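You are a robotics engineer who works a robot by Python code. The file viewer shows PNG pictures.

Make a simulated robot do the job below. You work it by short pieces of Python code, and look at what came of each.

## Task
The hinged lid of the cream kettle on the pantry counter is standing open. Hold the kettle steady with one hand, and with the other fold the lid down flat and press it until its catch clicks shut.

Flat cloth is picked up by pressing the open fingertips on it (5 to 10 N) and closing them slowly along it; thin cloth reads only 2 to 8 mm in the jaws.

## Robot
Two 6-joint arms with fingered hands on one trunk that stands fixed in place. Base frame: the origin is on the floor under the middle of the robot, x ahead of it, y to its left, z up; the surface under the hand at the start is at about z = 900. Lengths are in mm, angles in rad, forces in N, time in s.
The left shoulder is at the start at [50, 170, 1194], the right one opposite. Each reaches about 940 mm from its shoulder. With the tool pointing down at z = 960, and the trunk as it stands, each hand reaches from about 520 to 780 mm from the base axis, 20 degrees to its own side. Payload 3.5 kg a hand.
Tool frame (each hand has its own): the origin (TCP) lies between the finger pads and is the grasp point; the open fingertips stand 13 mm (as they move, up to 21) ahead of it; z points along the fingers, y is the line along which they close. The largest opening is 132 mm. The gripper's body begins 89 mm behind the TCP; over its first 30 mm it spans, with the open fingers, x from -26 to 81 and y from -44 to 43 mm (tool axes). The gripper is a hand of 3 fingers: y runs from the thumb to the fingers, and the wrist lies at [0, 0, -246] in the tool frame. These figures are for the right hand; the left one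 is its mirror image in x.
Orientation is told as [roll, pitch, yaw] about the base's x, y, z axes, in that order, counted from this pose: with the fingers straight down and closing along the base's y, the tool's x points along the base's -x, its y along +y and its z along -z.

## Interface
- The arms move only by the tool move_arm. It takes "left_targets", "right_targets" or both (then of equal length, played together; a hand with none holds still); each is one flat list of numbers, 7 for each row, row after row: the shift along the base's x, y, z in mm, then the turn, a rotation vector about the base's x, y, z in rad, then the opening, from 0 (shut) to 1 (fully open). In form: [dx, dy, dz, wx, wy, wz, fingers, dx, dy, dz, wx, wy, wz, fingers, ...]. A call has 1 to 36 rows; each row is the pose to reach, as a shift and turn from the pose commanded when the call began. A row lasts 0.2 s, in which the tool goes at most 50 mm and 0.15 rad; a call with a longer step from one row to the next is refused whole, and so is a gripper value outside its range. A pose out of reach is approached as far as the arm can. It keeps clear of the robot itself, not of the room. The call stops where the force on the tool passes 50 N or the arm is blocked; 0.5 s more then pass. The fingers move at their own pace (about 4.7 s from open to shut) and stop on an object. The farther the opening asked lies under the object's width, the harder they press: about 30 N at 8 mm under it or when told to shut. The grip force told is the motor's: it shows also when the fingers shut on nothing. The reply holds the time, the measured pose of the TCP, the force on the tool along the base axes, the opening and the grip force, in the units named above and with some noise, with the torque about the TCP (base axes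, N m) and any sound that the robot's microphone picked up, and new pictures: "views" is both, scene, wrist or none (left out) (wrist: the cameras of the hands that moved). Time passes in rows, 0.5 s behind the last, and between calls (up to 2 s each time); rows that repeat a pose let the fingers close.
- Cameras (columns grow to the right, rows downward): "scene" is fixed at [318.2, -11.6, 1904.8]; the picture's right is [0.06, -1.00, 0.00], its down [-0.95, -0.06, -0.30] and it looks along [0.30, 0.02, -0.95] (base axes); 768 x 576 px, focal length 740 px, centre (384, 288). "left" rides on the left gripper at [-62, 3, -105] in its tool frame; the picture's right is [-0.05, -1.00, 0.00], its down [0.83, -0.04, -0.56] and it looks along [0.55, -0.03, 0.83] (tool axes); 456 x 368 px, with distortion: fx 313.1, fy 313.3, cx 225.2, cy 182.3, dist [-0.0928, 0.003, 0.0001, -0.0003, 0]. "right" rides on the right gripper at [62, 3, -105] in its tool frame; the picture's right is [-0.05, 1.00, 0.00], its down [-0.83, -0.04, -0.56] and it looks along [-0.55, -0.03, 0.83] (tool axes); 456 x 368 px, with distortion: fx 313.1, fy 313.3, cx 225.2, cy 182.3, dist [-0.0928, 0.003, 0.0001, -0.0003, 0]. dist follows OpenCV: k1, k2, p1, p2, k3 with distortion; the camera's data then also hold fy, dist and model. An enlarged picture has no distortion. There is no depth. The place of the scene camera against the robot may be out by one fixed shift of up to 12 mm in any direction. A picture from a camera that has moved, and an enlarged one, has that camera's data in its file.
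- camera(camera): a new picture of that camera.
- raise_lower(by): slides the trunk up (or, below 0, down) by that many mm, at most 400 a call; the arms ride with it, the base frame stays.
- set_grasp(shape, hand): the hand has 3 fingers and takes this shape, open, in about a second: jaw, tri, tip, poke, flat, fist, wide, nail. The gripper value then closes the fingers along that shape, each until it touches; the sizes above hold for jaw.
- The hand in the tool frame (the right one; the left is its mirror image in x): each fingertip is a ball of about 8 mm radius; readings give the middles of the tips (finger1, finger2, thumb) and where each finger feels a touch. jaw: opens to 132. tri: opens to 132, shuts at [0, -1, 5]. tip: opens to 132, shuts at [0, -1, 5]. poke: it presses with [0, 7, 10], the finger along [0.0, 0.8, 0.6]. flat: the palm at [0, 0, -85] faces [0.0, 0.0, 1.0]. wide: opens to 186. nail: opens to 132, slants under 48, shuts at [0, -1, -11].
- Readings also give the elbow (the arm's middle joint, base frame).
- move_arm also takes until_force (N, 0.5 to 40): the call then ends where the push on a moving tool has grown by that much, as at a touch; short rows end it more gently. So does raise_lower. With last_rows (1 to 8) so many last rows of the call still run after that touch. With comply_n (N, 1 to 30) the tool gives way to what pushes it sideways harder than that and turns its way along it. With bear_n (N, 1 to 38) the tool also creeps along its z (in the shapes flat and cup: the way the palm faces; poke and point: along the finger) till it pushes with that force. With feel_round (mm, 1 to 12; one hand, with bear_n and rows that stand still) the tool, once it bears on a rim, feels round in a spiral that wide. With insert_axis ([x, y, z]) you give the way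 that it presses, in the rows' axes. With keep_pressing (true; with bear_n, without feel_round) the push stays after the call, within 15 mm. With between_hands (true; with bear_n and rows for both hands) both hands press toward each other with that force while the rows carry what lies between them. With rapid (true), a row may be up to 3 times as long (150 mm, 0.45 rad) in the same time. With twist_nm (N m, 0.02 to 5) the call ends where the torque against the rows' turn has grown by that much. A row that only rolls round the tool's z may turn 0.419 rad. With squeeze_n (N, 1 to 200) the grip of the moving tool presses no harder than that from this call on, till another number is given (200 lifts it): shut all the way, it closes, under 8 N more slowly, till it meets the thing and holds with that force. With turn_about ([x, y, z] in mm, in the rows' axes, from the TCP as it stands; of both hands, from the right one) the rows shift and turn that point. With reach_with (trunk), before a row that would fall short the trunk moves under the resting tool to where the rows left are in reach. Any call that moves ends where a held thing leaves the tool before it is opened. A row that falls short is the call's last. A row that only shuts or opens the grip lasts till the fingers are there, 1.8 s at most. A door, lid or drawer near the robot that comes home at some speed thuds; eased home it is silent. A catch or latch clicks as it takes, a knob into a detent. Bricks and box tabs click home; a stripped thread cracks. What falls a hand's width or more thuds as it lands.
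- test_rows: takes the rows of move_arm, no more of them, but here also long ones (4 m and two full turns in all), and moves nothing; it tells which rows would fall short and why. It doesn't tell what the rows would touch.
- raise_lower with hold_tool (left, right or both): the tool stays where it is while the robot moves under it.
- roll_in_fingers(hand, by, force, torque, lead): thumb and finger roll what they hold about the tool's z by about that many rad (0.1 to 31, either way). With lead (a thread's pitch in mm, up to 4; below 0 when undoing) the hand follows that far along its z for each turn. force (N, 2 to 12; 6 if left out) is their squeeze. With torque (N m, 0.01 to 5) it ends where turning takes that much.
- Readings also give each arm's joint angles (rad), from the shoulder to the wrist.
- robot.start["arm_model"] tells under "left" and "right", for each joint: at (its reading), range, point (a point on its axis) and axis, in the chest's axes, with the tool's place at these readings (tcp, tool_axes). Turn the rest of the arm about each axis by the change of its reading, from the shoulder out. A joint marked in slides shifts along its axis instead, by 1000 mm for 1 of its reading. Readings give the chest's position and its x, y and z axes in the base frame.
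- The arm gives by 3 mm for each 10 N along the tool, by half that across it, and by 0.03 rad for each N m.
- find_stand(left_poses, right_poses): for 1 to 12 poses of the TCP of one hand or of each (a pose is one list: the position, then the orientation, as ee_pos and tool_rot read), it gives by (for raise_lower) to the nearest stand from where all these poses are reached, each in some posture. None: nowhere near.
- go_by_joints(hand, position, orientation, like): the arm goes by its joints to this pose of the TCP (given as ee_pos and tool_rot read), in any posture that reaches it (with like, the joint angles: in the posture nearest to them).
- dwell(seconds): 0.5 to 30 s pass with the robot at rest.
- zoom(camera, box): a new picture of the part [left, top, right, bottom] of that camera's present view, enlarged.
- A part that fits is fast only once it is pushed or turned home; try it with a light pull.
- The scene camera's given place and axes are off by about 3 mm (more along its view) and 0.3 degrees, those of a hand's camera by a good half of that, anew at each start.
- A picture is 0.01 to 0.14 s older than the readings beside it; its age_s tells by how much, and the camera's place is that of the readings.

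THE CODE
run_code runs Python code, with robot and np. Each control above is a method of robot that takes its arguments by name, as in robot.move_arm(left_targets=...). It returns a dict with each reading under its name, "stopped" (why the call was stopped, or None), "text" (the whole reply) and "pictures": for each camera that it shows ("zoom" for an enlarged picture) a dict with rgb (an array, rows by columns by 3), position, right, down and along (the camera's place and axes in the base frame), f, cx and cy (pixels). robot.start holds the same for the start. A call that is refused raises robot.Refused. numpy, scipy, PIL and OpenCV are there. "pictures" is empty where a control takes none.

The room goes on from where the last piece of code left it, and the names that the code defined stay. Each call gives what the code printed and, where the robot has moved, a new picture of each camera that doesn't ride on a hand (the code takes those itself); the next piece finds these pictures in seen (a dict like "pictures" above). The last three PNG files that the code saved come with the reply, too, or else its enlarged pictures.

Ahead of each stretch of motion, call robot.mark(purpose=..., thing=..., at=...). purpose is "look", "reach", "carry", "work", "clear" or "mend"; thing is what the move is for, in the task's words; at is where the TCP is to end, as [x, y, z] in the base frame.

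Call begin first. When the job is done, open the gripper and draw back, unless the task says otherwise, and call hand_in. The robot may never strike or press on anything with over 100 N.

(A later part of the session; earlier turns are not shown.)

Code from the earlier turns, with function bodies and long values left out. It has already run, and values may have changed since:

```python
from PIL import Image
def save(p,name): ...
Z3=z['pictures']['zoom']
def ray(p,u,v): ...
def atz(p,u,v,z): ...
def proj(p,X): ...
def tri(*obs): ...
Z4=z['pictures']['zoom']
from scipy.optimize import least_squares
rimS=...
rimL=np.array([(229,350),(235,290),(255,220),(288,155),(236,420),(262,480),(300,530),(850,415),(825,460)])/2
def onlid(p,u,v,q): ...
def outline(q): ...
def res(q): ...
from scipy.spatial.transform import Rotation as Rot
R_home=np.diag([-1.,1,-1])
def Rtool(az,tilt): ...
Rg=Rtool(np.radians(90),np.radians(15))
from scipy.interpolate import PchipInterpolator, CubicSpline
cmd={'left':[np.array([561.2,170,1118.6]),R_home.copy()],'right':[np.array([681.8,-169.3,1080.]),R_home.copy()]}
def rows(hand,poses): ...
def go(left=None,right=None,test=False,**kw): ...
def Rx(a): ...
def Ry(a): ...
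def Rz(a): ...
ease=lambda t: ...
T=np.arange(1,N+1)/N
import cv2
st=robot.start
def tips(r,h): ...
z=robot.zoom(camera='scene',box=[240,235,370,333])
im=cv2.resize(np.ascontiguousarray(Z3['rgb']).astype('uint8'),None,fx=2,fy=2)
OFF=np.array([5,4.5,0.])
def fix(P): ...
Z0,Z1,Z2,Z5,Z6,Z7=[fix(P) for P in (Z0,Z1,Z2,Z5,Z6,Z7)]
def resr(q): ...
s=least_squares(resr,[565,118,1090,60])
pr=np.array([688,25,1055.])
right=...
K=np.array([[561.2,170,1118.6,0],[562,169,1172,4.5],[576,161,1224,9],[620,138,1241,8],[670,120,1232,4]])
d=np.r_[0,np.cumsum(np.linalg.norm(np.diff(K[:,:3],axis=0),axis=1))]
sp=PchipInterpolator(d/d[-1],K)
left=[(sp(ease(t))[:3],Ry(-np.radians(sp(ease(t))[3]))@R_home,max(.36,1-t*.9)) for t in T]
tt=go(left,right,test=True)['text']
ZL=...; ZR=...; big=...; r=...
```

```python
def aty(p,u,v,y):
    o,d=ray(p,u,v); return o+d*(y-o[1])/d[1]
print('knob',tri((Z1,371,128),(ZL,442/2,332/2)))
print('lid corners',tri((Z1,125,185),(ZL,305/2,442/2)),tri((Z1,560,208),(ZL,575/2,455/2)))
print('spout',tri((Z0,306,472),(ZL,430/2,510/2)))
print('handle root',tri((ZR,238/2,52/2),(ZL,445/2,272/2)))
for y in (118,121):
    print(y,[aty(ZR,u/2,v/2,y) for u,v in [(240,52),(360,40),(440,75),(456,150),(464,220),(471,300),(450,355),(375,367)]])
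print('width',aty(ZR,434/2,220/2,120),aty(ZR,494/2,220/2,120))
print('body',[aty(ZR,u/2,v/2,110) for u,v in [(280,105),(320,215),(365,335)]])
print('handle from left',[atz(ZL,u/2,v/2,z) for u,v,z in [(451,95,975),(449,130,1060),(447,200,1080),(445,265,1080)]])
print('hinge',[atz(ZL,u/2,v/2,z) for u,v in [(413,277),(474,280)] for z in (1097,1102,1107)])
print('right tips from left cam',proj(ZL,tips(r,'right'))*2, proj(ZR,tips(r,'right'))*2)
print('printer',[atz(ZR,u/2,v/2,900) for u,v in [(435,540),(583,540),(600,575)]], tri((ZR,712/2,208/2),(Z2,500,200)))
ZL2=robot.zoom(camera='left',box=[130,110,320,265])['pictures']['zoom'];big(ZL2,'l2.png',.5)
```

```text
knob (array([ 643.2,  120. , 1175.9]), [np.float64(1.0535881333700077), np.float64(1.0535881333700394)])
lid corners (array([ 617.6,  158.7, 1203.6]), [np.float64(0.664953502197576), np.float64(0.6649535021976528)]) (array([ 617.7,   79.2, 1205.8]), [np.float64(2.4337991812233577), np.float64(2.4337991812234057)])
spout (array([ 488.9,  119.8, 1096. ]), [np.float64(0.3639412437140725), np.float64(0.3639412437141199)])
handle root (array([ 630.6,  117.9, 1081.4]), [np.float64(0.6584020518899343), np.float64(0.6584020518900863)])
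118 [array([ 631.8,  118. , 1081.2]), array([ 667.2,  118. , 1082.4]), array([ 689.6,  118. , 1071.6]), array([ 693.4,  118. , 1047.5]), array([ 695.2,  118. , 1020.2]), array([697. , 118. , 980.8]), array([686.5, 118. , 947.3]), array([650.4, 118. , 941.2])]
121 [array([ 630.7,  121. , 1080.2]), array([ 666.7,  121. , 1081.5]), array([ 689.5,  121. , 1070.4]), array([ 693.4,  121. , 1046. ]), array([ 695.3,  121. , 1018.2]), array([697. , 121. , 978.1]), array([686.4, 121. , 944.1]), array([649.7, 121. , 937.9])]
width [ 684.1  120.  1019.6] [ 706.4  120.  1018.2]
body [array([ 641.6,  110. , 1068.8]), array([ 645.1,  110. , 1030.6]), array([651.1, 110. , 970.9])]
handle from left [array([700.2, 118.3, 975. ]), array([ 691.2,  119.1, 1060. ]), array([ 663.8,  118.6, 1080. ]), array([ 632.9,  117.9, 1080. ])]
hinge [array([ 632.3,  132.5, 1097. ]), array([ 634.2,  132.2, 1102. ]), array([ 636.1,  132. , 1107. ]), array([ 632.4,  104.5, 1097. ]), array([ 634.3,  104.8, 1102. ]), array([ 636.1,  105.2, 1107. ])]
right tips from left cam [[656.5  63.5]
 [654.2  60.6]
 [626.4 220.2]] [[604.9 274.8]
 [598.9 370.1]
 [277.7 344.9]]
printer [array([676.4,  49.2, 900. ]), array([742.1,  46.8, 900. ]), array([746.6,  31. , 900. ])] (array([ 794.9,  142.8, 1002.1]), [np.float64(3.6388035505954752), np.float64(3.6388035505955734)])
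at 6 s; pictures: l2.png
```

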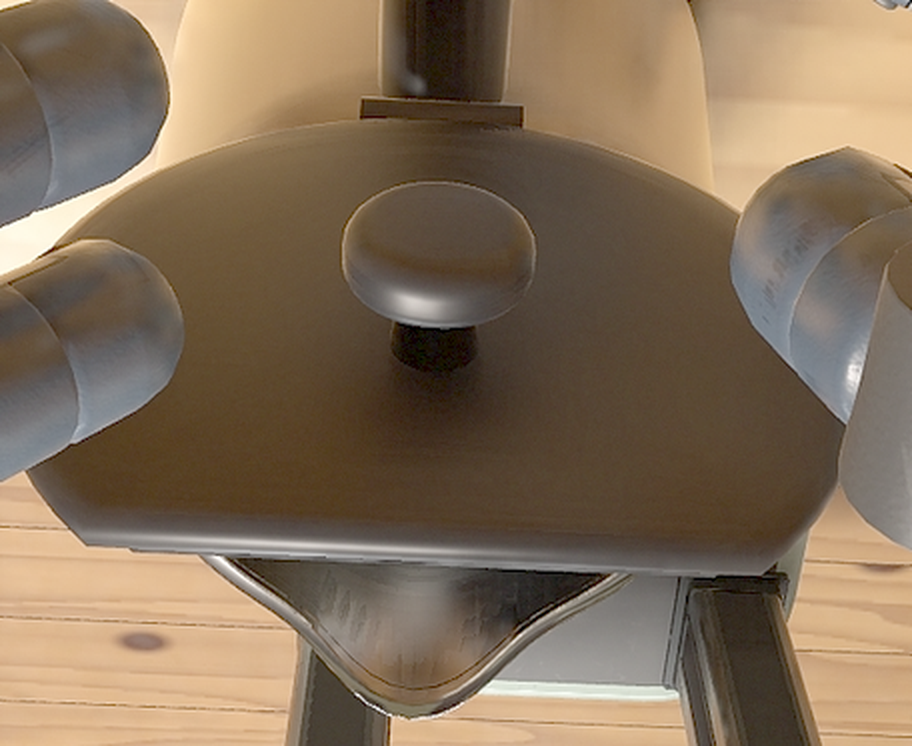

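```python
Z8=fix(robot.zoom(camera='scene',box=[290,140,470,275])['pictures']['zoom']);save(Z8,'z8.png')
Rr=Rot.from_euler('xyz',r['right_tool_rot']).as_matrix()@R_home;pr_=np.array(r['right_ee_pos'])
def onplane(p,u,v,X0,n):
    o,d=ray(p,u,v);return o+d*((X0-o)@n)/(d@n)
for nm,(u,v),xx in (('th j2',(722,276),11),('th j2 edge',(722,297),11),('th j3',(665,242),10),('th j3 edge',(662,260),10),('f j2',(806,18),22),('f j3',(712,26),22)):
    X=onplane(ZL,u/2,v/2,pr_+Rr[:,0]*xx,Rr[:,0]);print(nm,X,Rr.T@(X-pr_))
```

```text
th j2 [ 633.3  -19.5 1076.4] [ 11.  -55.8 -46.2]
th j2 edge [ 622.5  -22.4 1077.1] [ 11.  -66.5 -49.2]
th j3 [ 646.3    9.3 1067.6] [ 10.  -42.7 -16.2]
th j3 edge [ 637.1    8.7 1067.8] [ 10.  -51.8 -16.8]
f j2 [ 741.6  -15.8 1086.8] [ 22.   52.6 -45.6]
f j3 [ 737.5   16.2 1078.3] [ 22.   48.6 -12.5]
at 6 s; pictures: z8.png
```

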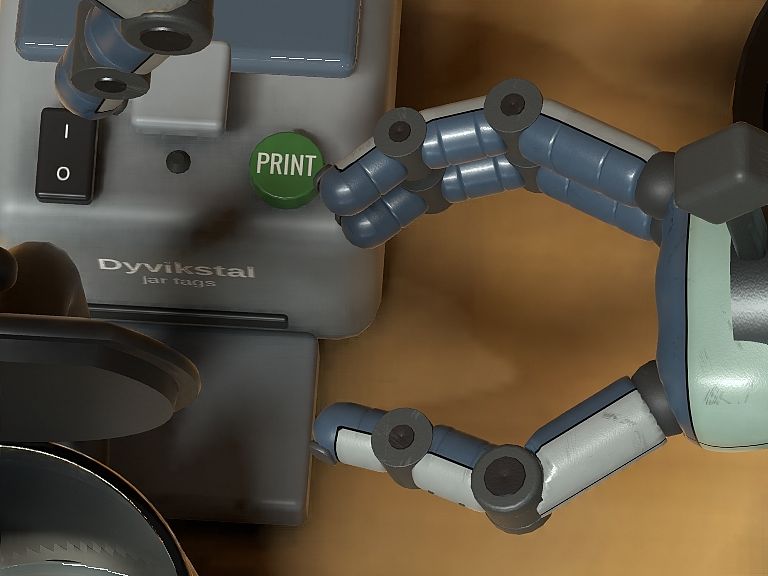

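```python
pg=np.array([694.6,119,1029.]);p0=cmd['right'][0].copy()
robot.mark(purpose='reach',thing="cream kettle's handle",at=pg.tolist())
T=np.arange(1,10)/9
r=go(right=[(p0+(pg-p0)*ease(t),Rg,max(.32,.42-.2*t)) for t in T]);print(r['text'])
ZR=robot.zoom(camera='right',box=[0,0,456,368])['pictures']['zoom'];big(ZR,'r.png')
ZLb=robot.zoom(camera='left',box=[0,0,456,368])['pictures']['zoom'];big(ZLb,'l.png')
```

```text
clock: 7.9
left_ee_pos: [669.6, 118.8, 1232.9]
left_tool_rot: [0.002, -0.072, -0.001]
left_ft_force: [0.5, -0.3, 0.5]
left_ft_torque: [0.0, 0.01, 0.02]
left_gripper_width: 47.7
left_finger_force: 0.0
left_shape: jaw
left_fingertips: [[-12.1, 30.7, 4.9], [12.4, 31.4, 5.0], [0.1, -32.8, 3.6]]
left_joint angles: [-0.086, 2.012, 0.0, 0.248, -0.01, -1.943, 1.653]
left_elbow: [560.0, 125.4, 1435.3]
right_ee_pos: [694.9, 117.3, 1028.7]
right_tool_rot: [-0.002, 1.31, -1.568]
right_ft_force: [0.7, 0.1, 0.4]
right_ft_torque: [0.0, 0.02, -0.01]
right_gripper_width: 41.5
right_finger_force: 0.0
right_shape: jaw
right_fingertips: [[12.6, 29.3, 6.5], [-12.0, 29.0, 5.9], [-0.3, -29.6, 3.4]]
right_joint angles: [-0.077, 1.417, 0.0, 0.234, 1.323, -1.459, -0.131]
right_elbow: [595.1, -128.2, 1110.7]
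right joints allow a turn about the tool's z of: [3.142, -2.793]
trunk travel left (down, up): [-679.0, 31.0]
chest position: [0.2, 0.5, 1193.2]
chest axes: [[1.0, 0.0, -0.0004], [0.0, 1.0, -0.0001], [0.0004, 0.0001, 1.0]]
at 8 s; pictures: scene, r.png, l.png
```

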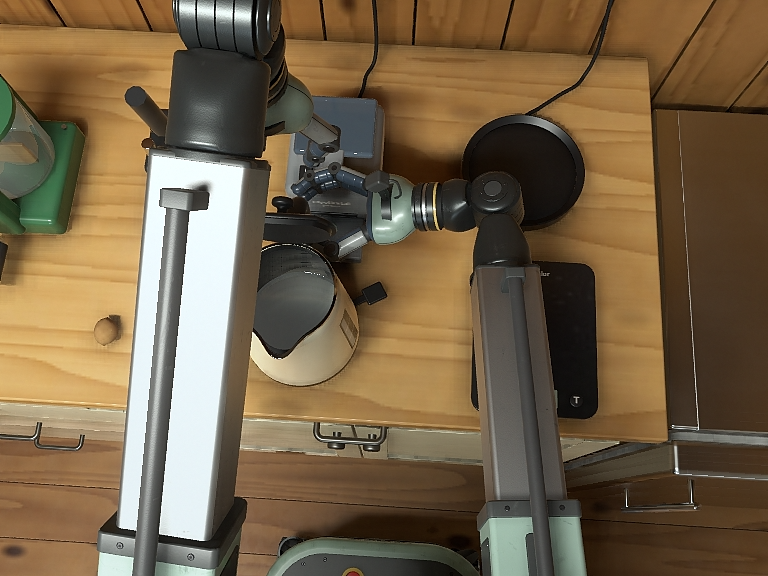

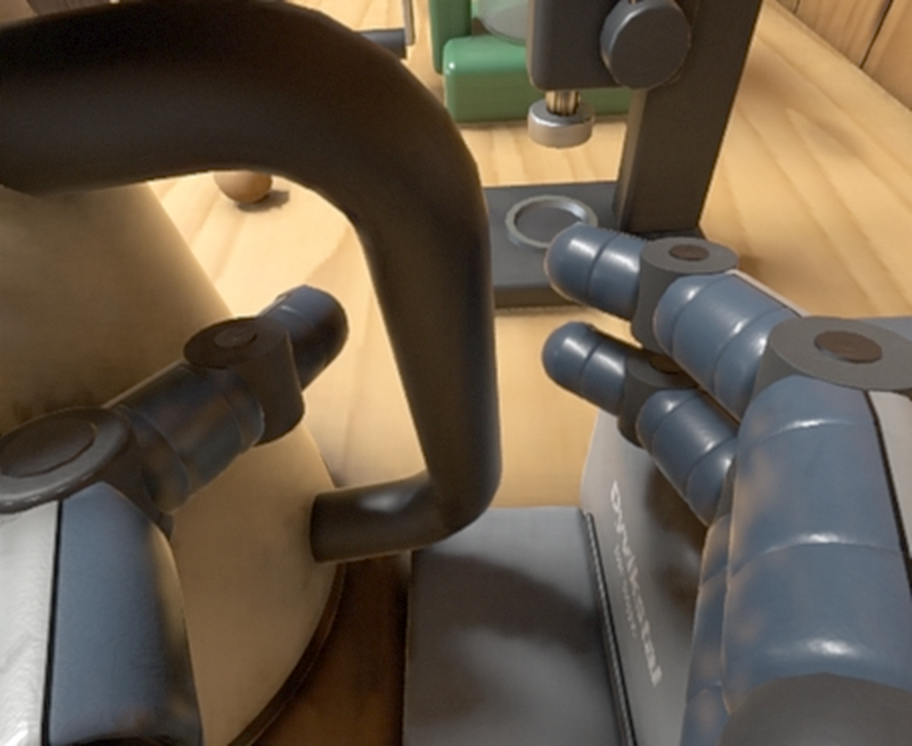

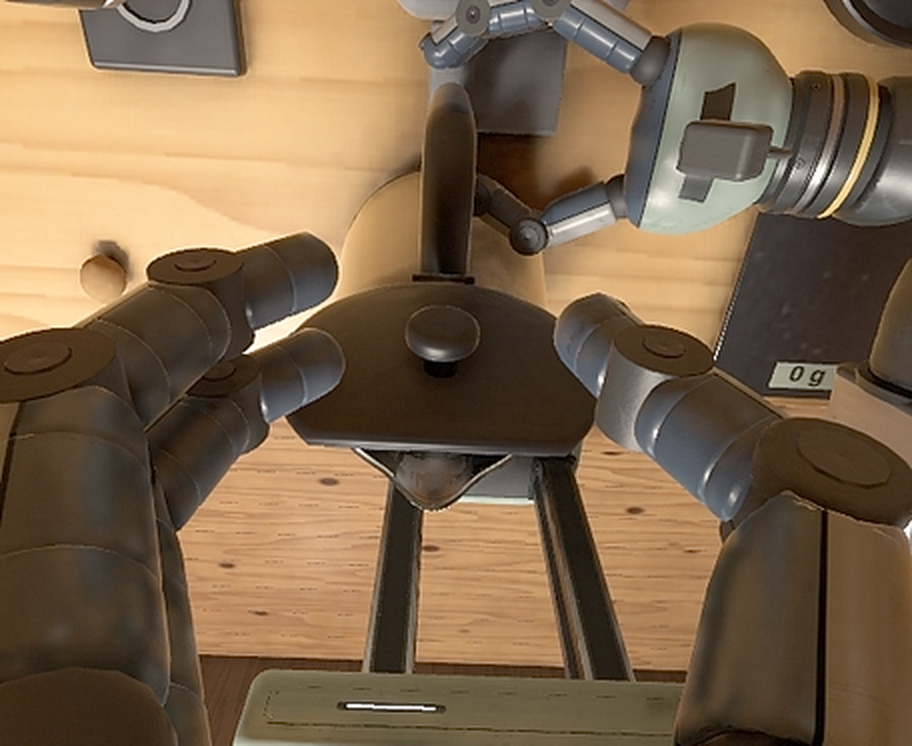

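```python
robot.mark(purpose='reach',thing="cream kettle's handle (grip it to hold the kettle steady)",at=pg.tolist())
r=go(right=[(pg,Rg,0.0)]*2,squeeze_n=25);print(r['text'])
ZR=robot.zoom(camera='right',box=[0,0,456,368])['pictures']['zoom'];big(ZR,'r.png')
ZLb=robot.zoom(camera='left',box=[0,0,456,368])['pictures']['zoom'];big(ZLb,'l.png')
```

```text
clock: 9.5
left_ee_pos: [669.6, 119.2, 1232.9]
left_tool_rot: [0.002, -0.072, -0.001]
left_ft_force: [-0.4, -0.6, -0.3]
left_mean force: [0.0, 0.11, -0.11]
left_ft_torque: [0.05, 0.0, 0.0]
left_gripper_width: 47.7
left_finger_force: 0.0
left_shape: jaw
left_fingertips: [[-12.1, 30.7, 4.9], [12.4, 31.4, 5.0], [0.1, -32.8, 3.6]]
left_joint angles: [-0.086, 2.012, 0.0, 0.248, -0.01, -1.943, 1.653]
left_elbow: [560.0, 125.4, 1435.3]
right_ee_pos: [694.1, 118.8, 1029.3]
right_tool_rot: [0.006, 1.309, -1.564]
right_ft_force: [0.3, 1.3, -0.4]
right_mean force: [-0.03, 0.28, -0.15]
right_ft_torque: [-0.01, -0.1, -0.02]
right_gripper_width: 17.5
right_finger_force: 24.6
right_shape: jaw
right_fingertips: [[12.3, 13.5, 4.6], [-12.1, 16.5, 5.0], [-0.4, -19.0, 5.1]]
right_touch: [[10.4, 8.6, 3.2], [-12.2, 10.9, 5.4], [0.1, -13.2, 2.5]]
right_joint angles: [-0.079, 1.417, 0.0, 0.234, 1.323, -1.456, -0.131]
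right_elbow: [593.0, -125.7, 1106.9]
right joints allow a turn about the tool's z of: [3.142, -2.793]
trunk travel left (down, up): [-679.0, 31.0]
chest position: [0.2, 0.7, 1193.2]
chest axes: [[1.0, 0.0001, -0.0004], [-0.0001, 1.0, -0.0003], [0.0004, 0.0003, 1.0]]
at 10 s; pictures: scene, r.png, l.png
```

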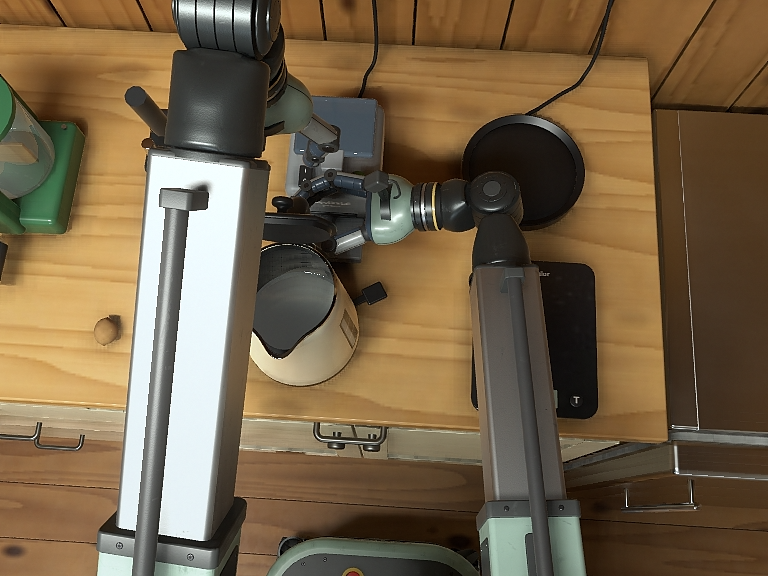

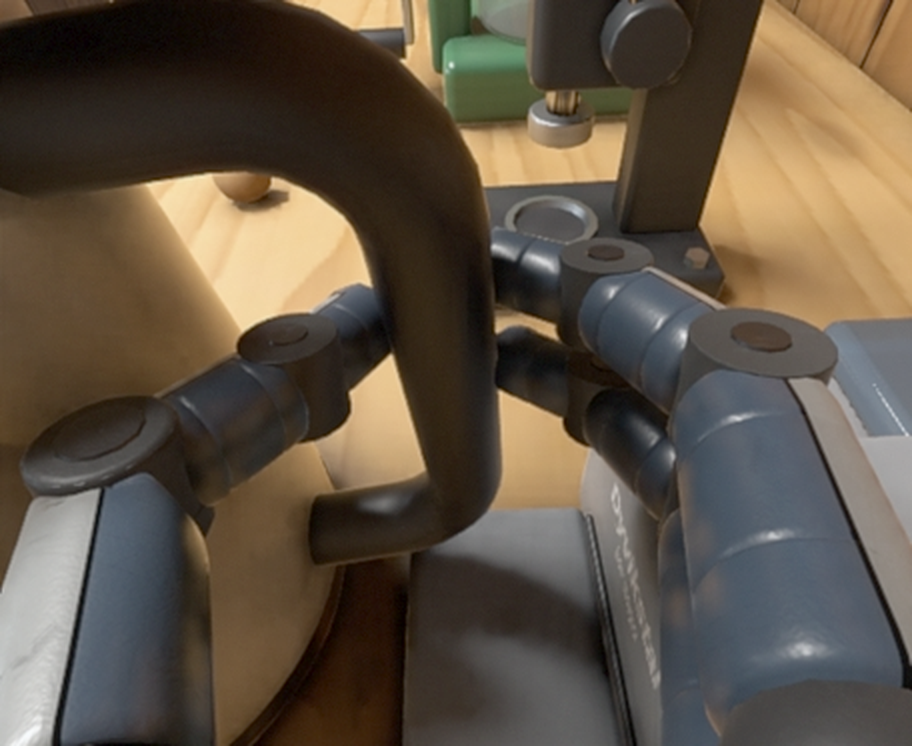

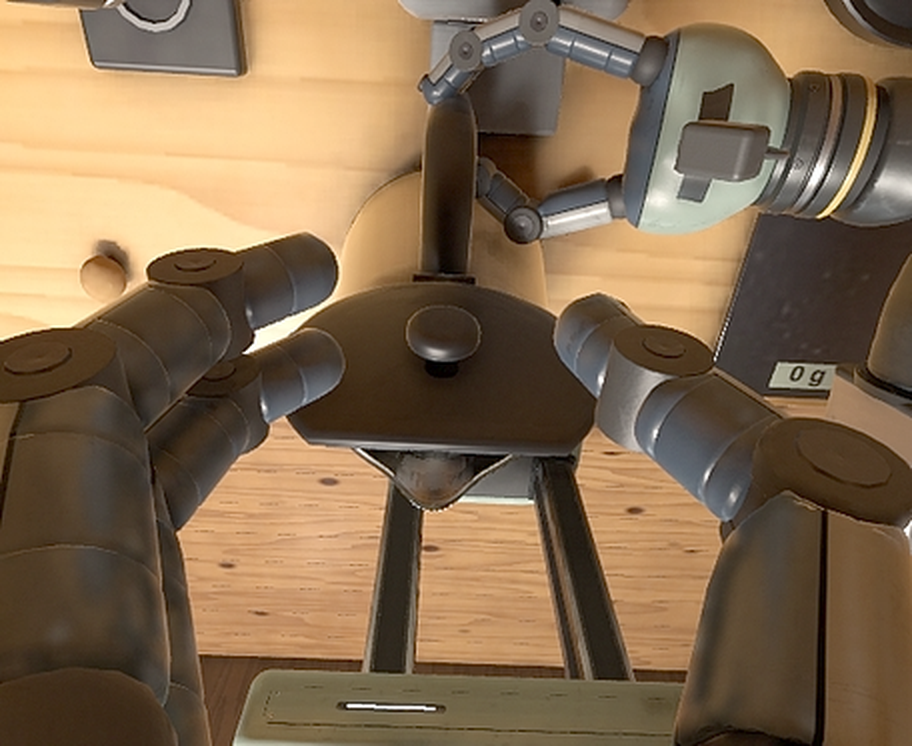

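```python
H=np.array([630,119.8,1099.])
def arc(th,a=92,b=11.5):
    t=np.radians(th);return H+a*np.array([-np.cos(t),0,np.sin(t)])+b*np.array([np.sin(t),0,np.cos(t)])+np.array([12,0,5])
gl=.36
pre=[(np.array([670,120,1225.]),Ry(-np.radians(3.3))@R_home,gl),(np.array([669,120,1211.]),Ry(-np.radians(2))@R_home,gl),(np.array([665,120,1198.]),Ry(-np.radians(.7))@R_home,gl),(arc(91,88),R_home,gl)]
ths=np.linspace(87,10,26)
fold=[(arc(th,88+4*(87-th)/77),R_home,gl) for th in ths]
tt=go(left=pre+fold+[(arc(-4),R_home,gl)],test=True)['text'];print(tt)
if tt.startswith('every'):
    robot.mark(purpose='reach',thing='hinged lid of the cream kettle',at=pre[-1][0].tolist())
    r=go(left=pre);print(r['left_ee_pos'],r['left_ft_force'],r['stopped'])
    if not r['stopped'] and np.linalg.norm(r['left_ft_force'])<3:
        robot.mark(purpose='work',thing='hinged lid of the cream kettle (fold it down)',at=fold[-1][0].tolist())
        r=go(left=fold,until_force=12);print(r['text'])
    ZLc=robot.zoom(camera='left',box=[0,0,456,368])['pictures']['zoom'];big(ZLc,'l.png',.6)
    Z9=fix(robot.zoom(camera='scene',box=[200,170,420,400])['pictures']['zoom']);big(Z9,'z9.png',.6,1.3)
```

```text
every row is in reach
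left fingertips at the last pose, as now bent (base frame): [[562.0, 151.0, 1105.0], [538.0, 151.0, 1105.0], [550.0, 87.0, 1106.0]]
[653.7, 120.0, 1193.4] [0.2, -0.2, -0.6] None
clock: 16.6
left_ee_pos: [552.9, 118.8, 1132.0]
left_tool_rot: [-0.001, 0.0, 0.0]
left_ft_force: [0.8, -0.5, 0.3]
left_ft_torque: [-0.04, 0.0, 0.04]
left_gripper_width: 47.7
left_finger_force: 0.2
left_shape: jaw
left_fingertips: [[-12.1, 30.7, 4.9], [11.6, 32.6, 5.0], [0.1, -32.8, 3.6]]
left_joint angles: [-0.099, 1.923, 0.0, 0.117, 0.002, -1.923, 1.672]
left_elbow: [457.6, 133.8, 1345.5]
right_ee_pos: [694.1, 117.5, 1028.1]
right_tool_rot: [0.008, 1.308, -1.562]
right_ft_force: [0.2, 1.4, -0.8]
right_ft_torque: [-0.1, -0.08, -0.07]
right_gripper_width: 17.4
right_finger_force: 24.8
right_shape: jaw
right_fingertips: [[12.3, 13.5, 4.6], [-12.1, 16.5, 5.0], [-0.4, -19.0, 5.1]]
right_touch: [[11.1, 8.3, 3.1], [-11.6, 10.6, 5.0], [-0.3, -12.6, 2.9]]
right_joint angles: [-0.079, 1.417, 0.0, 0.234, 1.321, -1.456, -0.131]
right_elbow: [593.0, -125.7, 1106.9]
left joints allow a turn about the tool's z of: [4.538, -1.222]
trunk travel left (down, up): [-679.0, 31.0]
chest position: [0.1, 0.6, 1193.2]
chest axes: [[1.0, 0.0, -0.0003], [0.0, 1.0, -0.0002], [0.0003, 0.0002, 1.0]]
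heard: click
at 17 s; pictures: scene, l.png, z9.png
```

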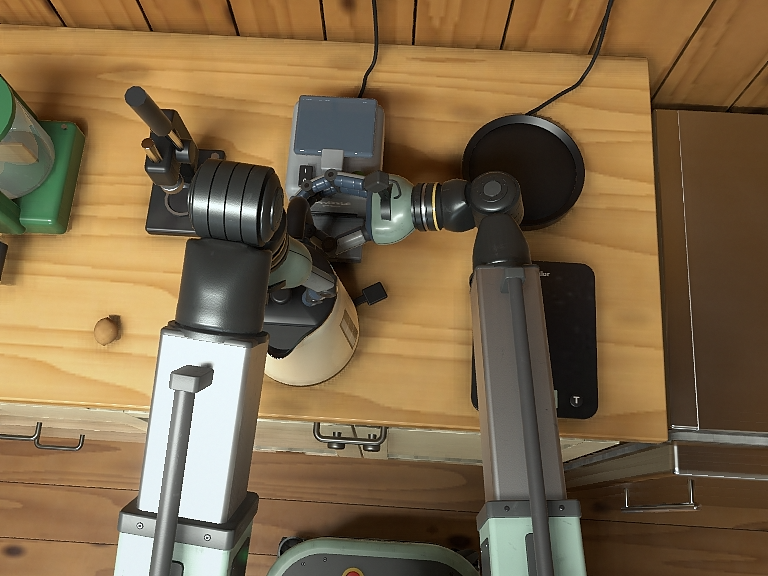

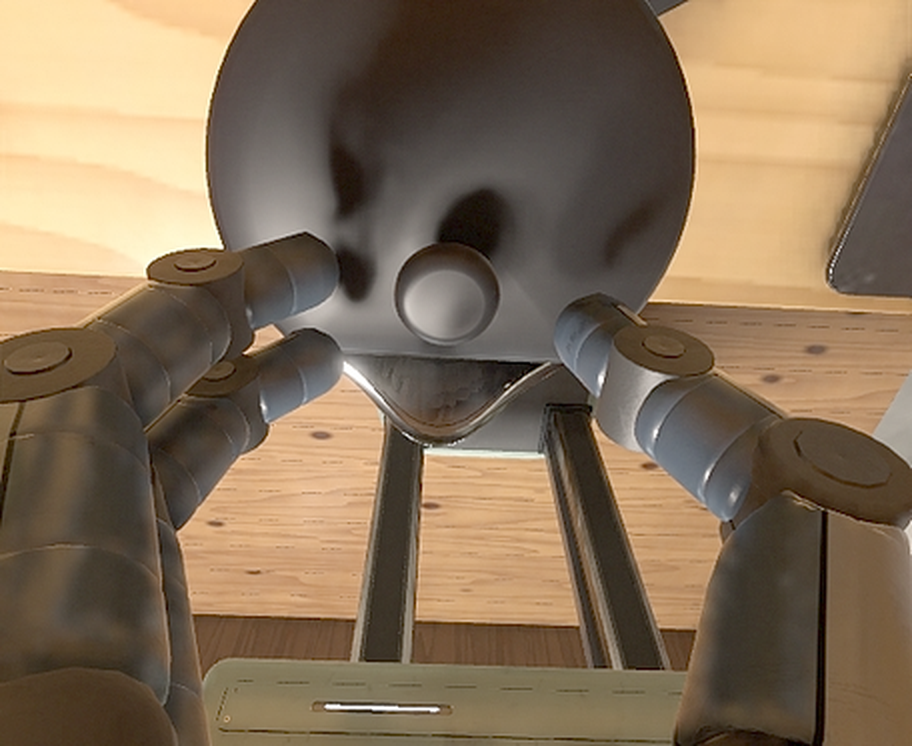

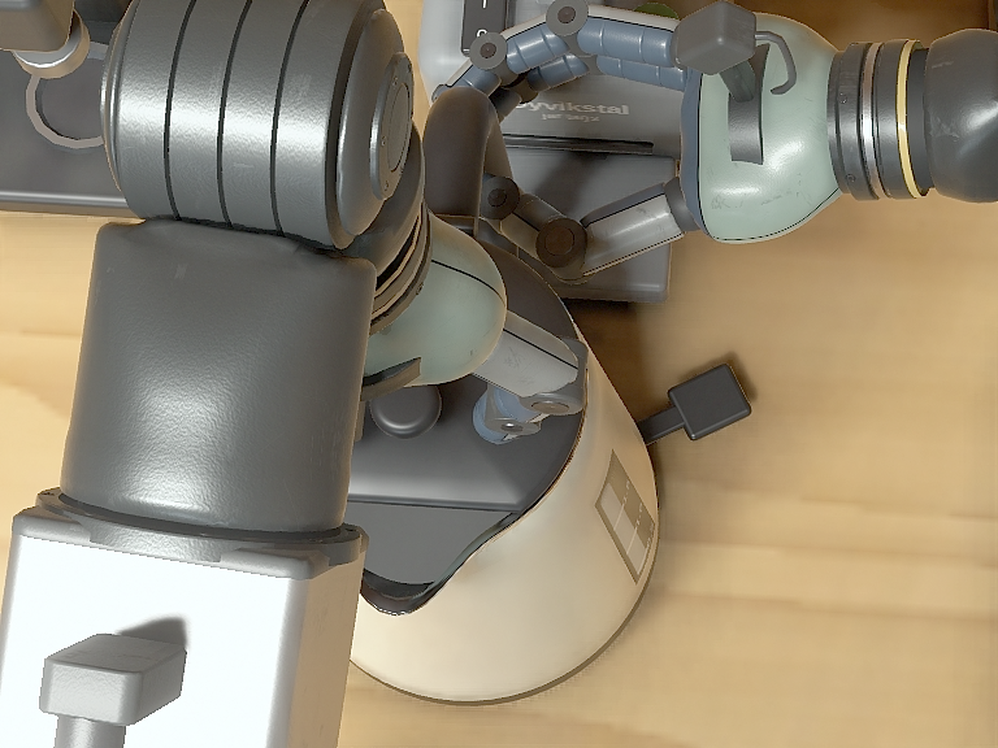

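```python
print('knob before',tri((Z9,405/1.3,403/1.3),(ZLc,447/2,294/2)))
pp=np.array([551,119.8,1104.]);p0=cmd['left'][0].copy()
robot.mark(purpose='work',thing='hinged lid of the cream kettle (press it until its catch is shut)',at=[551,119.8,1110])
zs=[1127,1122,1119,1117,1115,1113,1111.5,1110,1108.5,1107,1105.5,1104]
r=go(left=[(np.array([551.3,119.8,z]),R_home,gl) for z in zs],until_force=16);print(r['text'])
ZLd=robot.zoom(camera='left',box=[0,0,456,368])['pictures']['zoom'];big(ZLd,'l.png',.6)
Z10=fix(robot.zoom(camera='scene',box=[200,170,420,400])['pictures']['zoom']);big(Z10,'z9.png',.6,1.3)
```

```text
knob before (array([ 556.4,  119.6, 1122.3]), [np.float64(1.4369142461580304), np.float64(1.436914246158035)])
clock: 19.0
left_ee_pos: [551.2, 119.5, 1119.0]
left_tool_rot: [0.009, -0.007, 0.005]
left_ft_force: [-0.1, -0.2, 6.5]
left_ft_torque: [0.16, -0.1, 0.01]
left_gripper_width: 46.9
left_finger_force: 0.0
left_shape: jaw
left_fingertips: [[-11.9, 31.0, 5.7], [11.6, 32.6, 5.0], [0.1, -32.8, 3.6]]
left_touch: [[-15.7, 31.1, 15.4], -, -]
left_joint angles: [-0.105, 1.902, 0.0, 0.112, -0.01, -1.897, 1.674]
left_elbow: [455.1, 126.3, 1334.8]
right_ee_pos: [694.0, 117.5, 1028.0]
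right_tool_rot: [0.019, 1.307, -1.555]
right_ft_force: [0.5, 0.1, 2.0]
right_ft_torque: [-0.06, -0.05, -0.04]
right_gripper_width: 17.4
right_finger_force: 25.4
right_shape: jaw
right_fingertips: [[12.3, 13.5, 4.6], [-12.1, 16.5, 5.0], [-0.4, -19.0, 5.1]]
right_touch: [[11.4, 7.9, 3.7], [-12.1, 11.3, 5.3], [0.1, -12.3, 3.3]]
right_joint angles: [-0.079, 1.417, 0.0, 0.232, 1.319, -1.452, -0.133]
right_elbow: [593.0, -125.7, 1106.9]
left joints allow a turn about the tool's z of: [4.538, -1.222]
trunk travel left (down, up): [-679.0, 31.0]
chest position: [-0.3, 0.4, 1193.2]
chest axes: [[1.0, -0.0001, 0.0001], [0.0001, 1.0, 0.0], [-0.0001, 0.0, 1.0]]
stopped in row 10 (left hand): the force on the tool changed by as much as was asked; the commanded pose now lies on the row's line, as far along as the tool got
at 19 s; pictures: scene, l.png, z9.png
```

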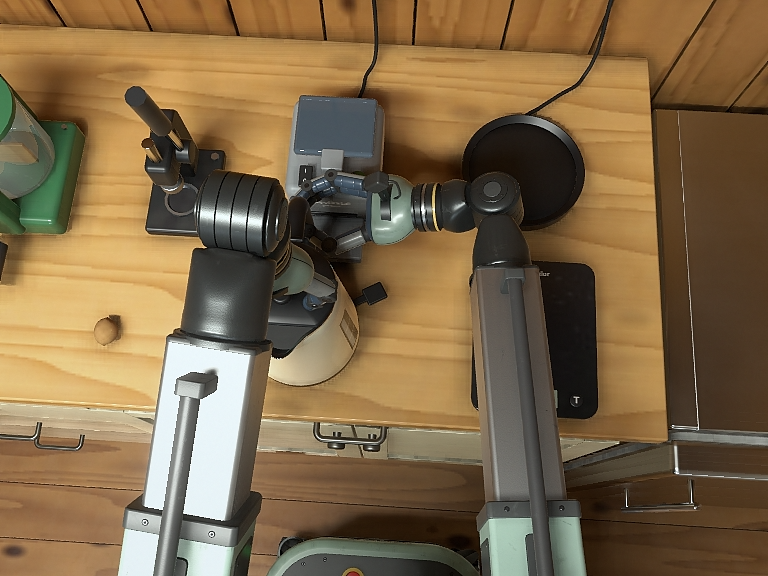

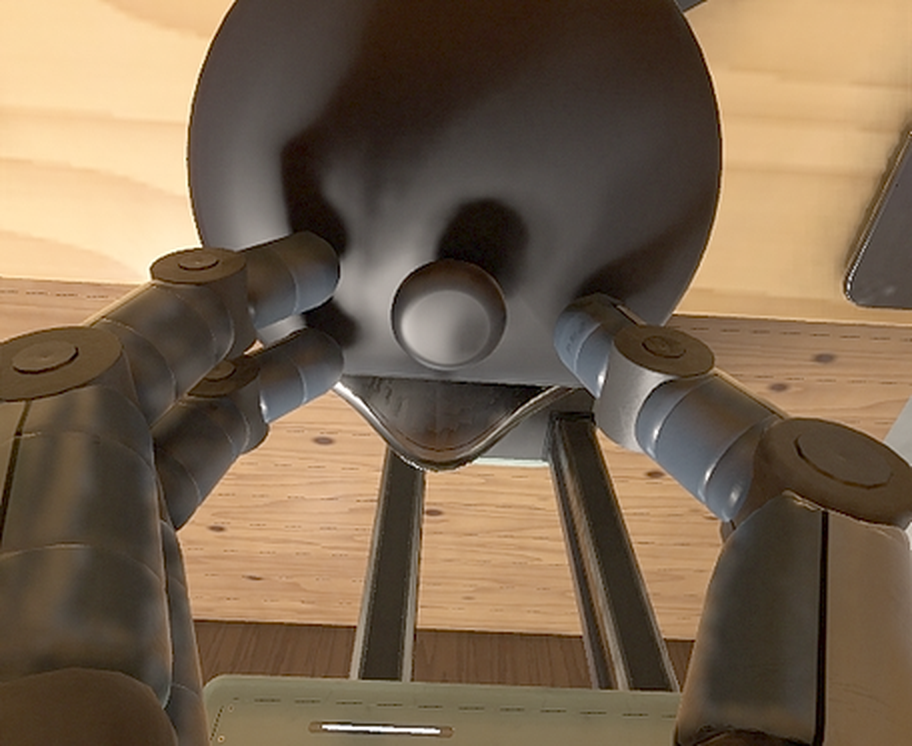

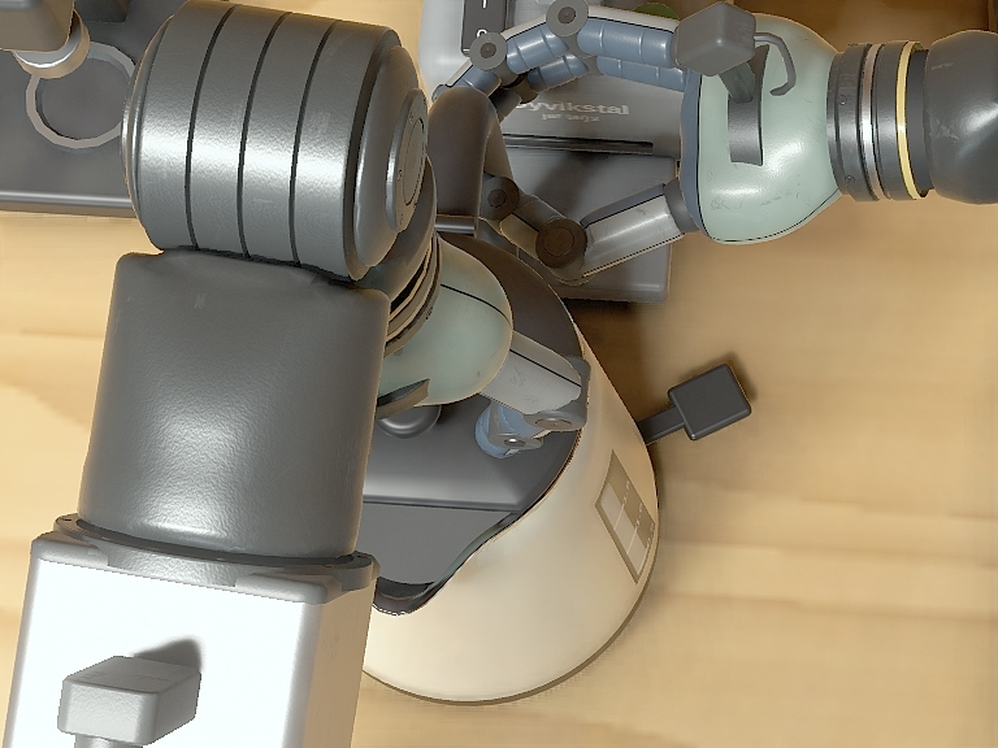

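```python
from scipy.ndimage import map_coordinates, gaussian_filter
Z11=fix(robot.zoom(camera='scene',box=[250,270,378,366])['pictures']['zoom']);big(Z11,'z11.png',.55,1.5)
ZL3=robot.zoom(camera='left',box=[150,150,310,260])['pictures']['zoom'];big(ZL3,'l3.png',.55,2)
def edges(P,vs):
    im=P['rgb'].astype(float)[...,0];out=[]
    for v in vs:
        row=im[v];g=np.gradient(gaussian_filter(row,.8))
        for lo,hi,sg in ((80,150,-1),(300,375,1)):
            i=lo+np.argmax(sg*g[lo:hi]);a,b,c=sg*g[i-1:i+2];out.append((i+.5*(a-c)/(a-2*b+c),v))
    return out
for P in (ZLc,ZLd):
    E=edges(P,range(12,118,3))
    def rs(q):
        n=np.array([np.sin(q[3]),0,np.cos(q[3])]);C=q[:3]
        return [np.linalg.norm(onplane(P,u,v,C,n)-C)-59.3 for u,v in E]
    s=least_squares(rs,[568,120,1100,0]);print(s.x,np.degrees(s.x[3]),np.std(s.fun))
# did the front edge move under the press?
for P in (Z9,Z10):
    g=P['rgb'].astype(float).mean(2)[378:400,310:350].mean(1);print(g.round(0))
```

```text
[ 569.2  118.3 1099.3    0. ] 2.181611960773203 0.04040360646177492
[ 569.   118.7 1099.5   -0. ] -0.0023652718297483264 0.03995899905637997
[111. 114. 116. 117. 116. 100.  74.  54.  52.  60.  49.  35.  43.  61.
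  67.  65.  65.  66.  66.  66.  66.  66.]
[112. 114. 116. 118. 117. 100.  74.  54.  52.  61.  50.  36.  44.  63.
  69.  67.  68.  68.  68.  68.  68.  68.]
at 19 s; pictures: z11.png, l3.png
```

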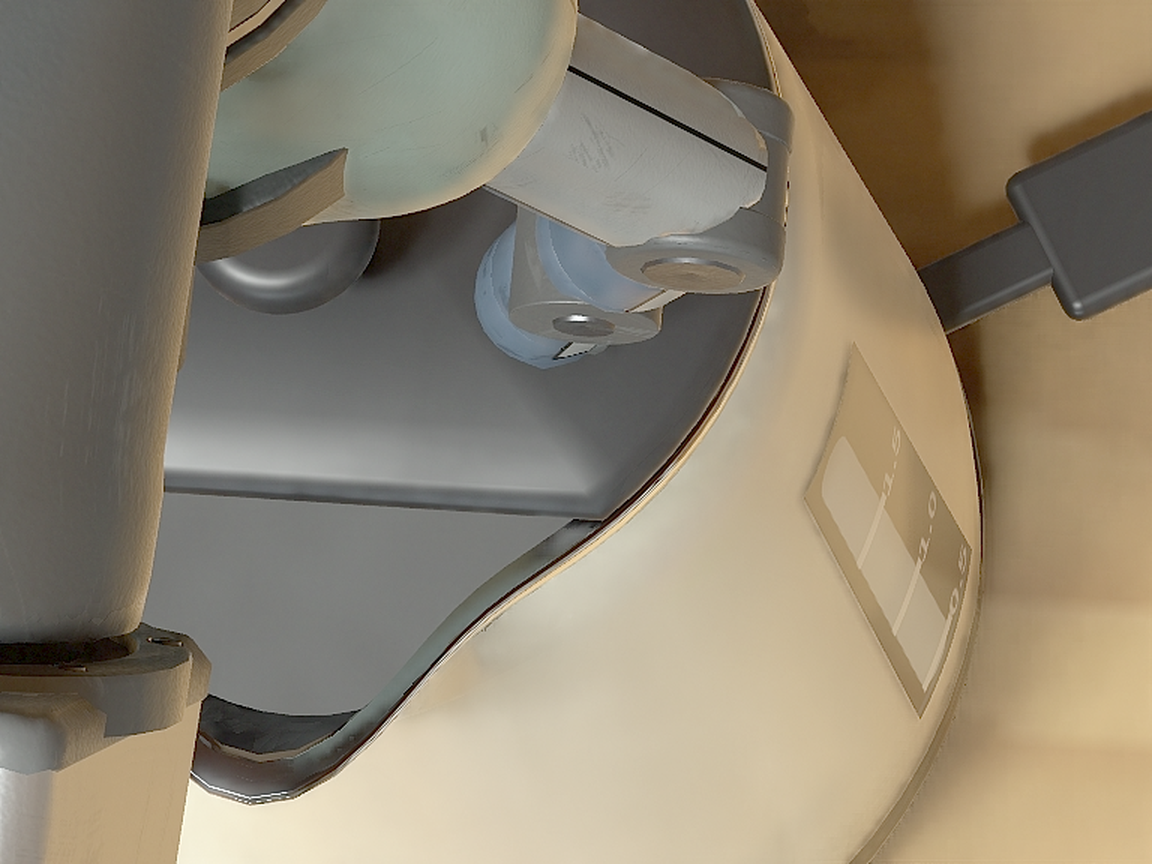

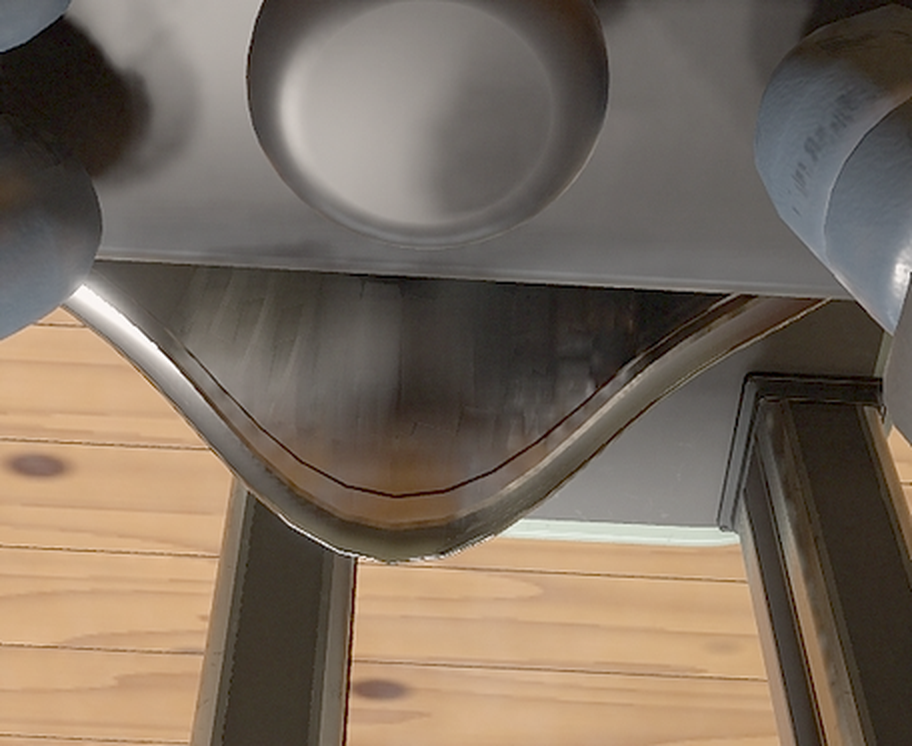

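```python
print('spout',tri((Z11,255/1.5,804/1.5),(ZL3,392/2,561/2)))
# front edge: intersect the two viewing planes
def plane(P,a,b):
    o,d1=ray(P,*a);_,d2=ray(P,*b);n=np.cross(d1,d2);return n,n@o
n1,c1=plane(Z11,(170/1.5,492/1.5),(600/1.5,520/1.5));n2,c2=plane(ZL3,(100/2,260/2),(830/2,298/2))
for y in (85,119,150): print(np.linalg.solve(np.array([n1,n2,[0,1,0]]),[c1,c2,y]))
print('rim by corner', tri((Z11,575/1.5,521/1.5),(ZL3,745/2,296/2)))
Z12=fix(robot.zoom(camera='scene',box=[300,305,340,335])['pictures']['zoom']);big(Z12,'z12.png',.55,1)
ZR=robot.zoom(camera='right',box=[0,0,456,368])['pictures']['zoom'];big(ZR,'r.png',.6,1.5)
```

```text
spout (array([ 488. ,  119.7, 1095.9]), [np.float64(0.9757036237296309), np.float64(0.9757036237296148)])
[ 525.5   85.  1099.8]
[ 525.7  119.  1099.9]
[ 525.9  150.  1100.1]
rim by corner (array([ 524.8,   86.5, 1097.7]), [np.float64(2.529132312560625), np.float64(2.529132312560664)])
at 19 s; pictures: z12.png, r.png
```

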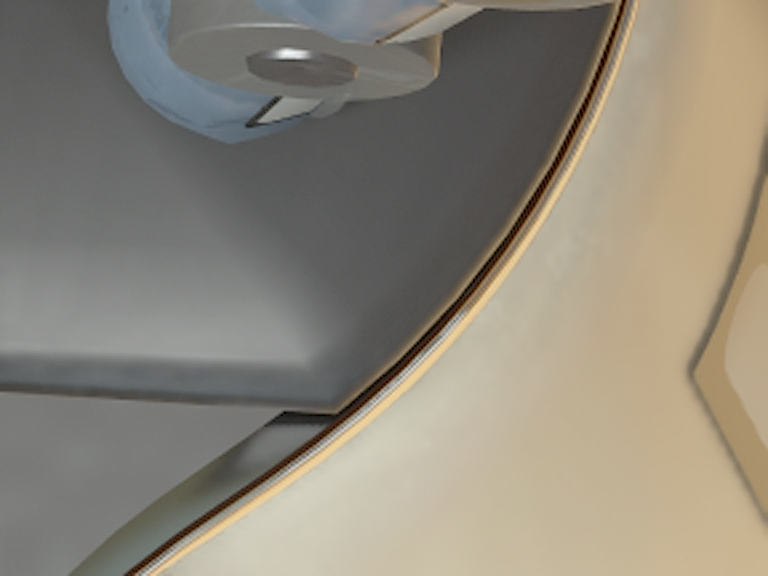

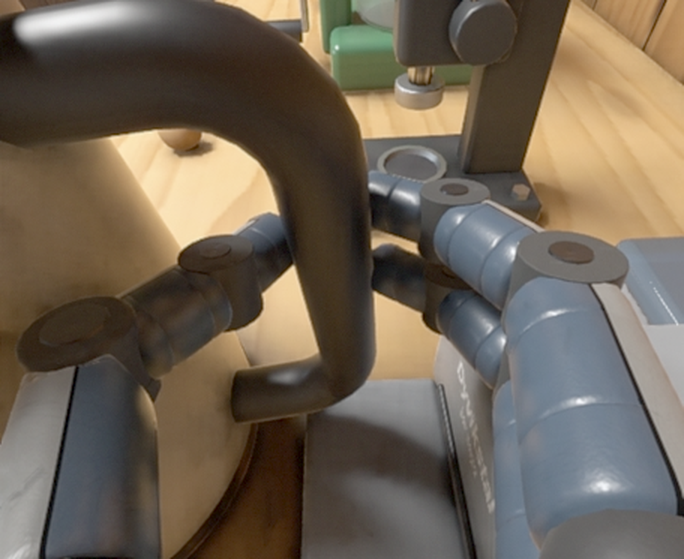

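```python
r=robot.move_arm(left_targets=[0,0,0,0,0,0,gl]*4,bear_n=26);print(r['text'])
Z13=fix(robot.zoom(camera='scene',box=[200,170,420,400])['pictures']['zoom']);big(Z13,'z9.png',.6,1.3)
print(Z13['rgb'].astype(float).mean(2)[378:400,310:350].mean(1).round(0))
```

```text
clock: 20.5
left_ee_pos: [550.6, 119.4, 1118.1]
left_tool_rot: [0.013, -0.018, 0.002]
left_ft_force: [0.0, 0.1, 26.0]
left_mean force: [0.41, 0.6, 18.81]
left_ft_torque: [0.35, -0.32, 0.01]
left_gripper_width: 47.8
left_finger_force: 0.1
left_shape: jaw
left_fingertips: [[-12.2, 30.6, 4.1], [11.6, 32.6, 5.0], [0.1, -32.8, 3.6]]
left_touch: [[-15.4, 31.1, 13.5], -, [-3.0, -37.2, 14.0]]
left_joint angles: [-0.106, 1.899, 0.0, 0.108, -0.016, -1.883, 1.676]
left_elbow: [455.1, 126.9, 1330.8]
right_ee_pos: [693.8, 117.5, 1028.0]
right_tool_rot: [0.022, 1.305, -1.553]
right_ft_force: [2.7, 1.2, 0.7]
right_mean force: [2.16, 0.81, 1.31]
right_ft_torque: [-0.08, -0.04, -0.07]
right_gripper_width: 17.4
right_finger_force: 25.1
right_shape: jaw
right_fingertips: [[12.3, 13.5, 4.6], [-12.1, 16.5, 5.0], [-0.4, -19.0, 5.1]]
right_touch: [[10.5, 8.8, 2.9], [-11.5, 10.9, 4.8], [0.2, -13.2, 3.4]]
right_joint angles: [-0.079, 1.417, 0.0, 0.234, 1.319, -1.45, -0.133]
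right_elbow: [593.0, -125.7, 1106.9]
left joints allow a turn about the tool's z of: [4.538, -1.222]
trunk travel left (down, up): [-679.0, 31.0]
chest position: [-0.3, -0.5, 1193.0]
chest axes: [[1.0, 0.0, 0.0009], [0.0, 1.0, 0.0002], [-0.0009, -0.0002, 1.0]]
[112. 115. 117. 118. 117. 102.  76.  55.  52.  61.  51.  35.  44.  63.
  70.  68.  68.  68.  68.  69.  69.  69.]
at 20 s; pictures: scene, z9.png
```

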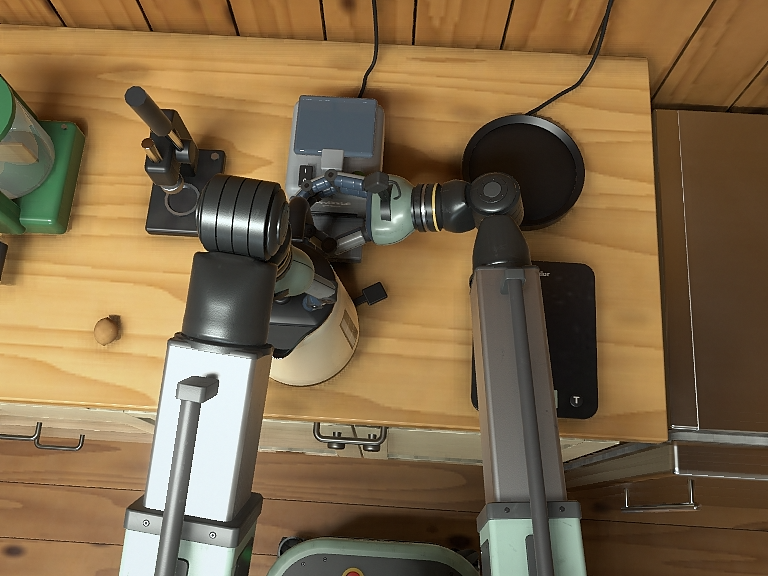

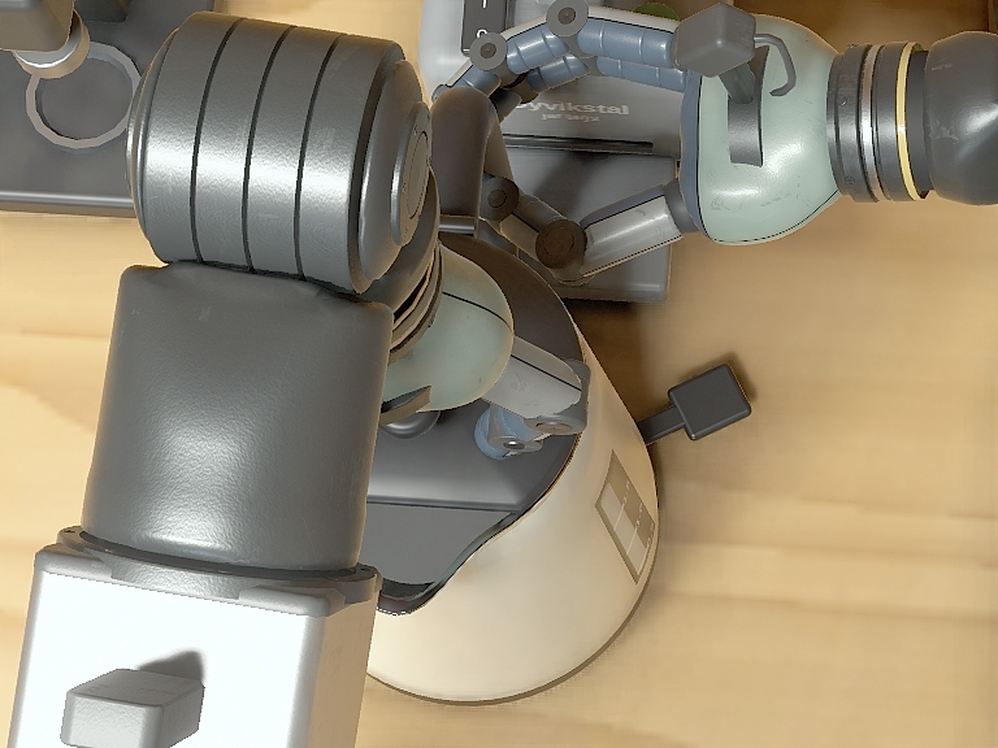

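```python
cmd['left']=[np.array([551,119.6,1116.]),R_home.copy()]
K=np.array([[551,119.6,1116,0],[551,120,1148,1],[556,150,1180,4],[562,225,1190,5]])
d=np.r_[0,np.cumsum(np.linalg.norm(np.diff(K[:,:3],axis=0),axis=1))];sp=PchipInterpolator(d/d[-1],K)
T=np.arange(1,12)/11
left=[(sp(ease(t))[:3],Ry(-np.radians(sp(ease(t))[3]))@R_home,gl+max(0,t-.2)*.5) for t in T]
tt=go(left=left,test=True)['text'];print(tt)
if tt.startswith('every'):
    robot.mark(purpose='clear',thing='hinged lid of the cream kettle',at=K[-1,:3].tolist())
    r=go(left=left);print(r['text'])
    Z14=fix(robot.zoom(camera='scene',box=[200,170,420,400])['pictures']['zoom']);big(Z14,'z9.png',.6,1.3)
    print(Z14['rgb'].astype(float).mean(2)[378:400,310:350].mean(1).round(0))
```

```text
every row is in reach
left fingertips at the last pose, as now bent (base frame): [[575.0, 256.0, 1178.0], [551.0, 257.0, 1175.0], [563.0, 192.0, 1177.0]]
clock: 23.0
left_ee_pos: [562.1, 223.9, 1182.0]
left_tool_rot: [-0.001, -0.087, 0.002]
left_ft_force: [-0.2, -0.2, 1.0]
left_ft_torque: [-0.01, 0.03, 0.01]
left_gripper_width: 97.5
left_finger_force: 0.1
left_shape: jaw
left_fingertips: [[-12.1, 58.3, 5.6], [11.9, 57.8, 4.9], [-0.3, -59.2, 3.8]]
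left_joint angles: [0.112, 2.014, 0.0, 0.127, 0.012, -1.929, 1.464]
left_elbow: [453.3, 216.8, 1384.5]
right_ee_pos: [694.1, 117.7, 1027.9]
right_tool_rot: [0.016, 1.304, -1.556]
right_ft_force: [-0.4, 0.7, 3.1]
right_ft_torque: [-0.09, -0.07, -0.04]
right_gripper_width: 17.5
right_finger_force: 24.8
right_shape: jaw
right_fingertips: [[12.3, 13.5, 4.6], [-12.1, 16.5, 5.0], [-0.4, -19.0, 5.1]]
right_touch: [[11.2, 8.1, 2.9], [-11.8, 11.2, 5.0], [-0.1, -12.9, 2.6]]
right_joint angles: [-0.079, 1.417, 0.0, 0.232, 1.319, -1.452, -0.133]
right_elbow: [593.0, -125.7, 1106.9]
left joints allow a turn about the tool's z of: [4.363, -1.396]
trunk travel left (down, up): [-679.0, 31.0]
chest position: [0.5, 0.1, 1192.5]
chest axes: [[1.0, 0.0, -0.0001], [0.0, 1.0, -0.0002], [0.0001, 0.0002, 1.0]]
[164. 168. 171. 173. 171. 148. 109.  77.  73.  86.  69.  45.  44.  64.
  70.  69.  69.  69.  69.  69.  69.  69.]
at 23 s; pictures: scene, z9.png
```

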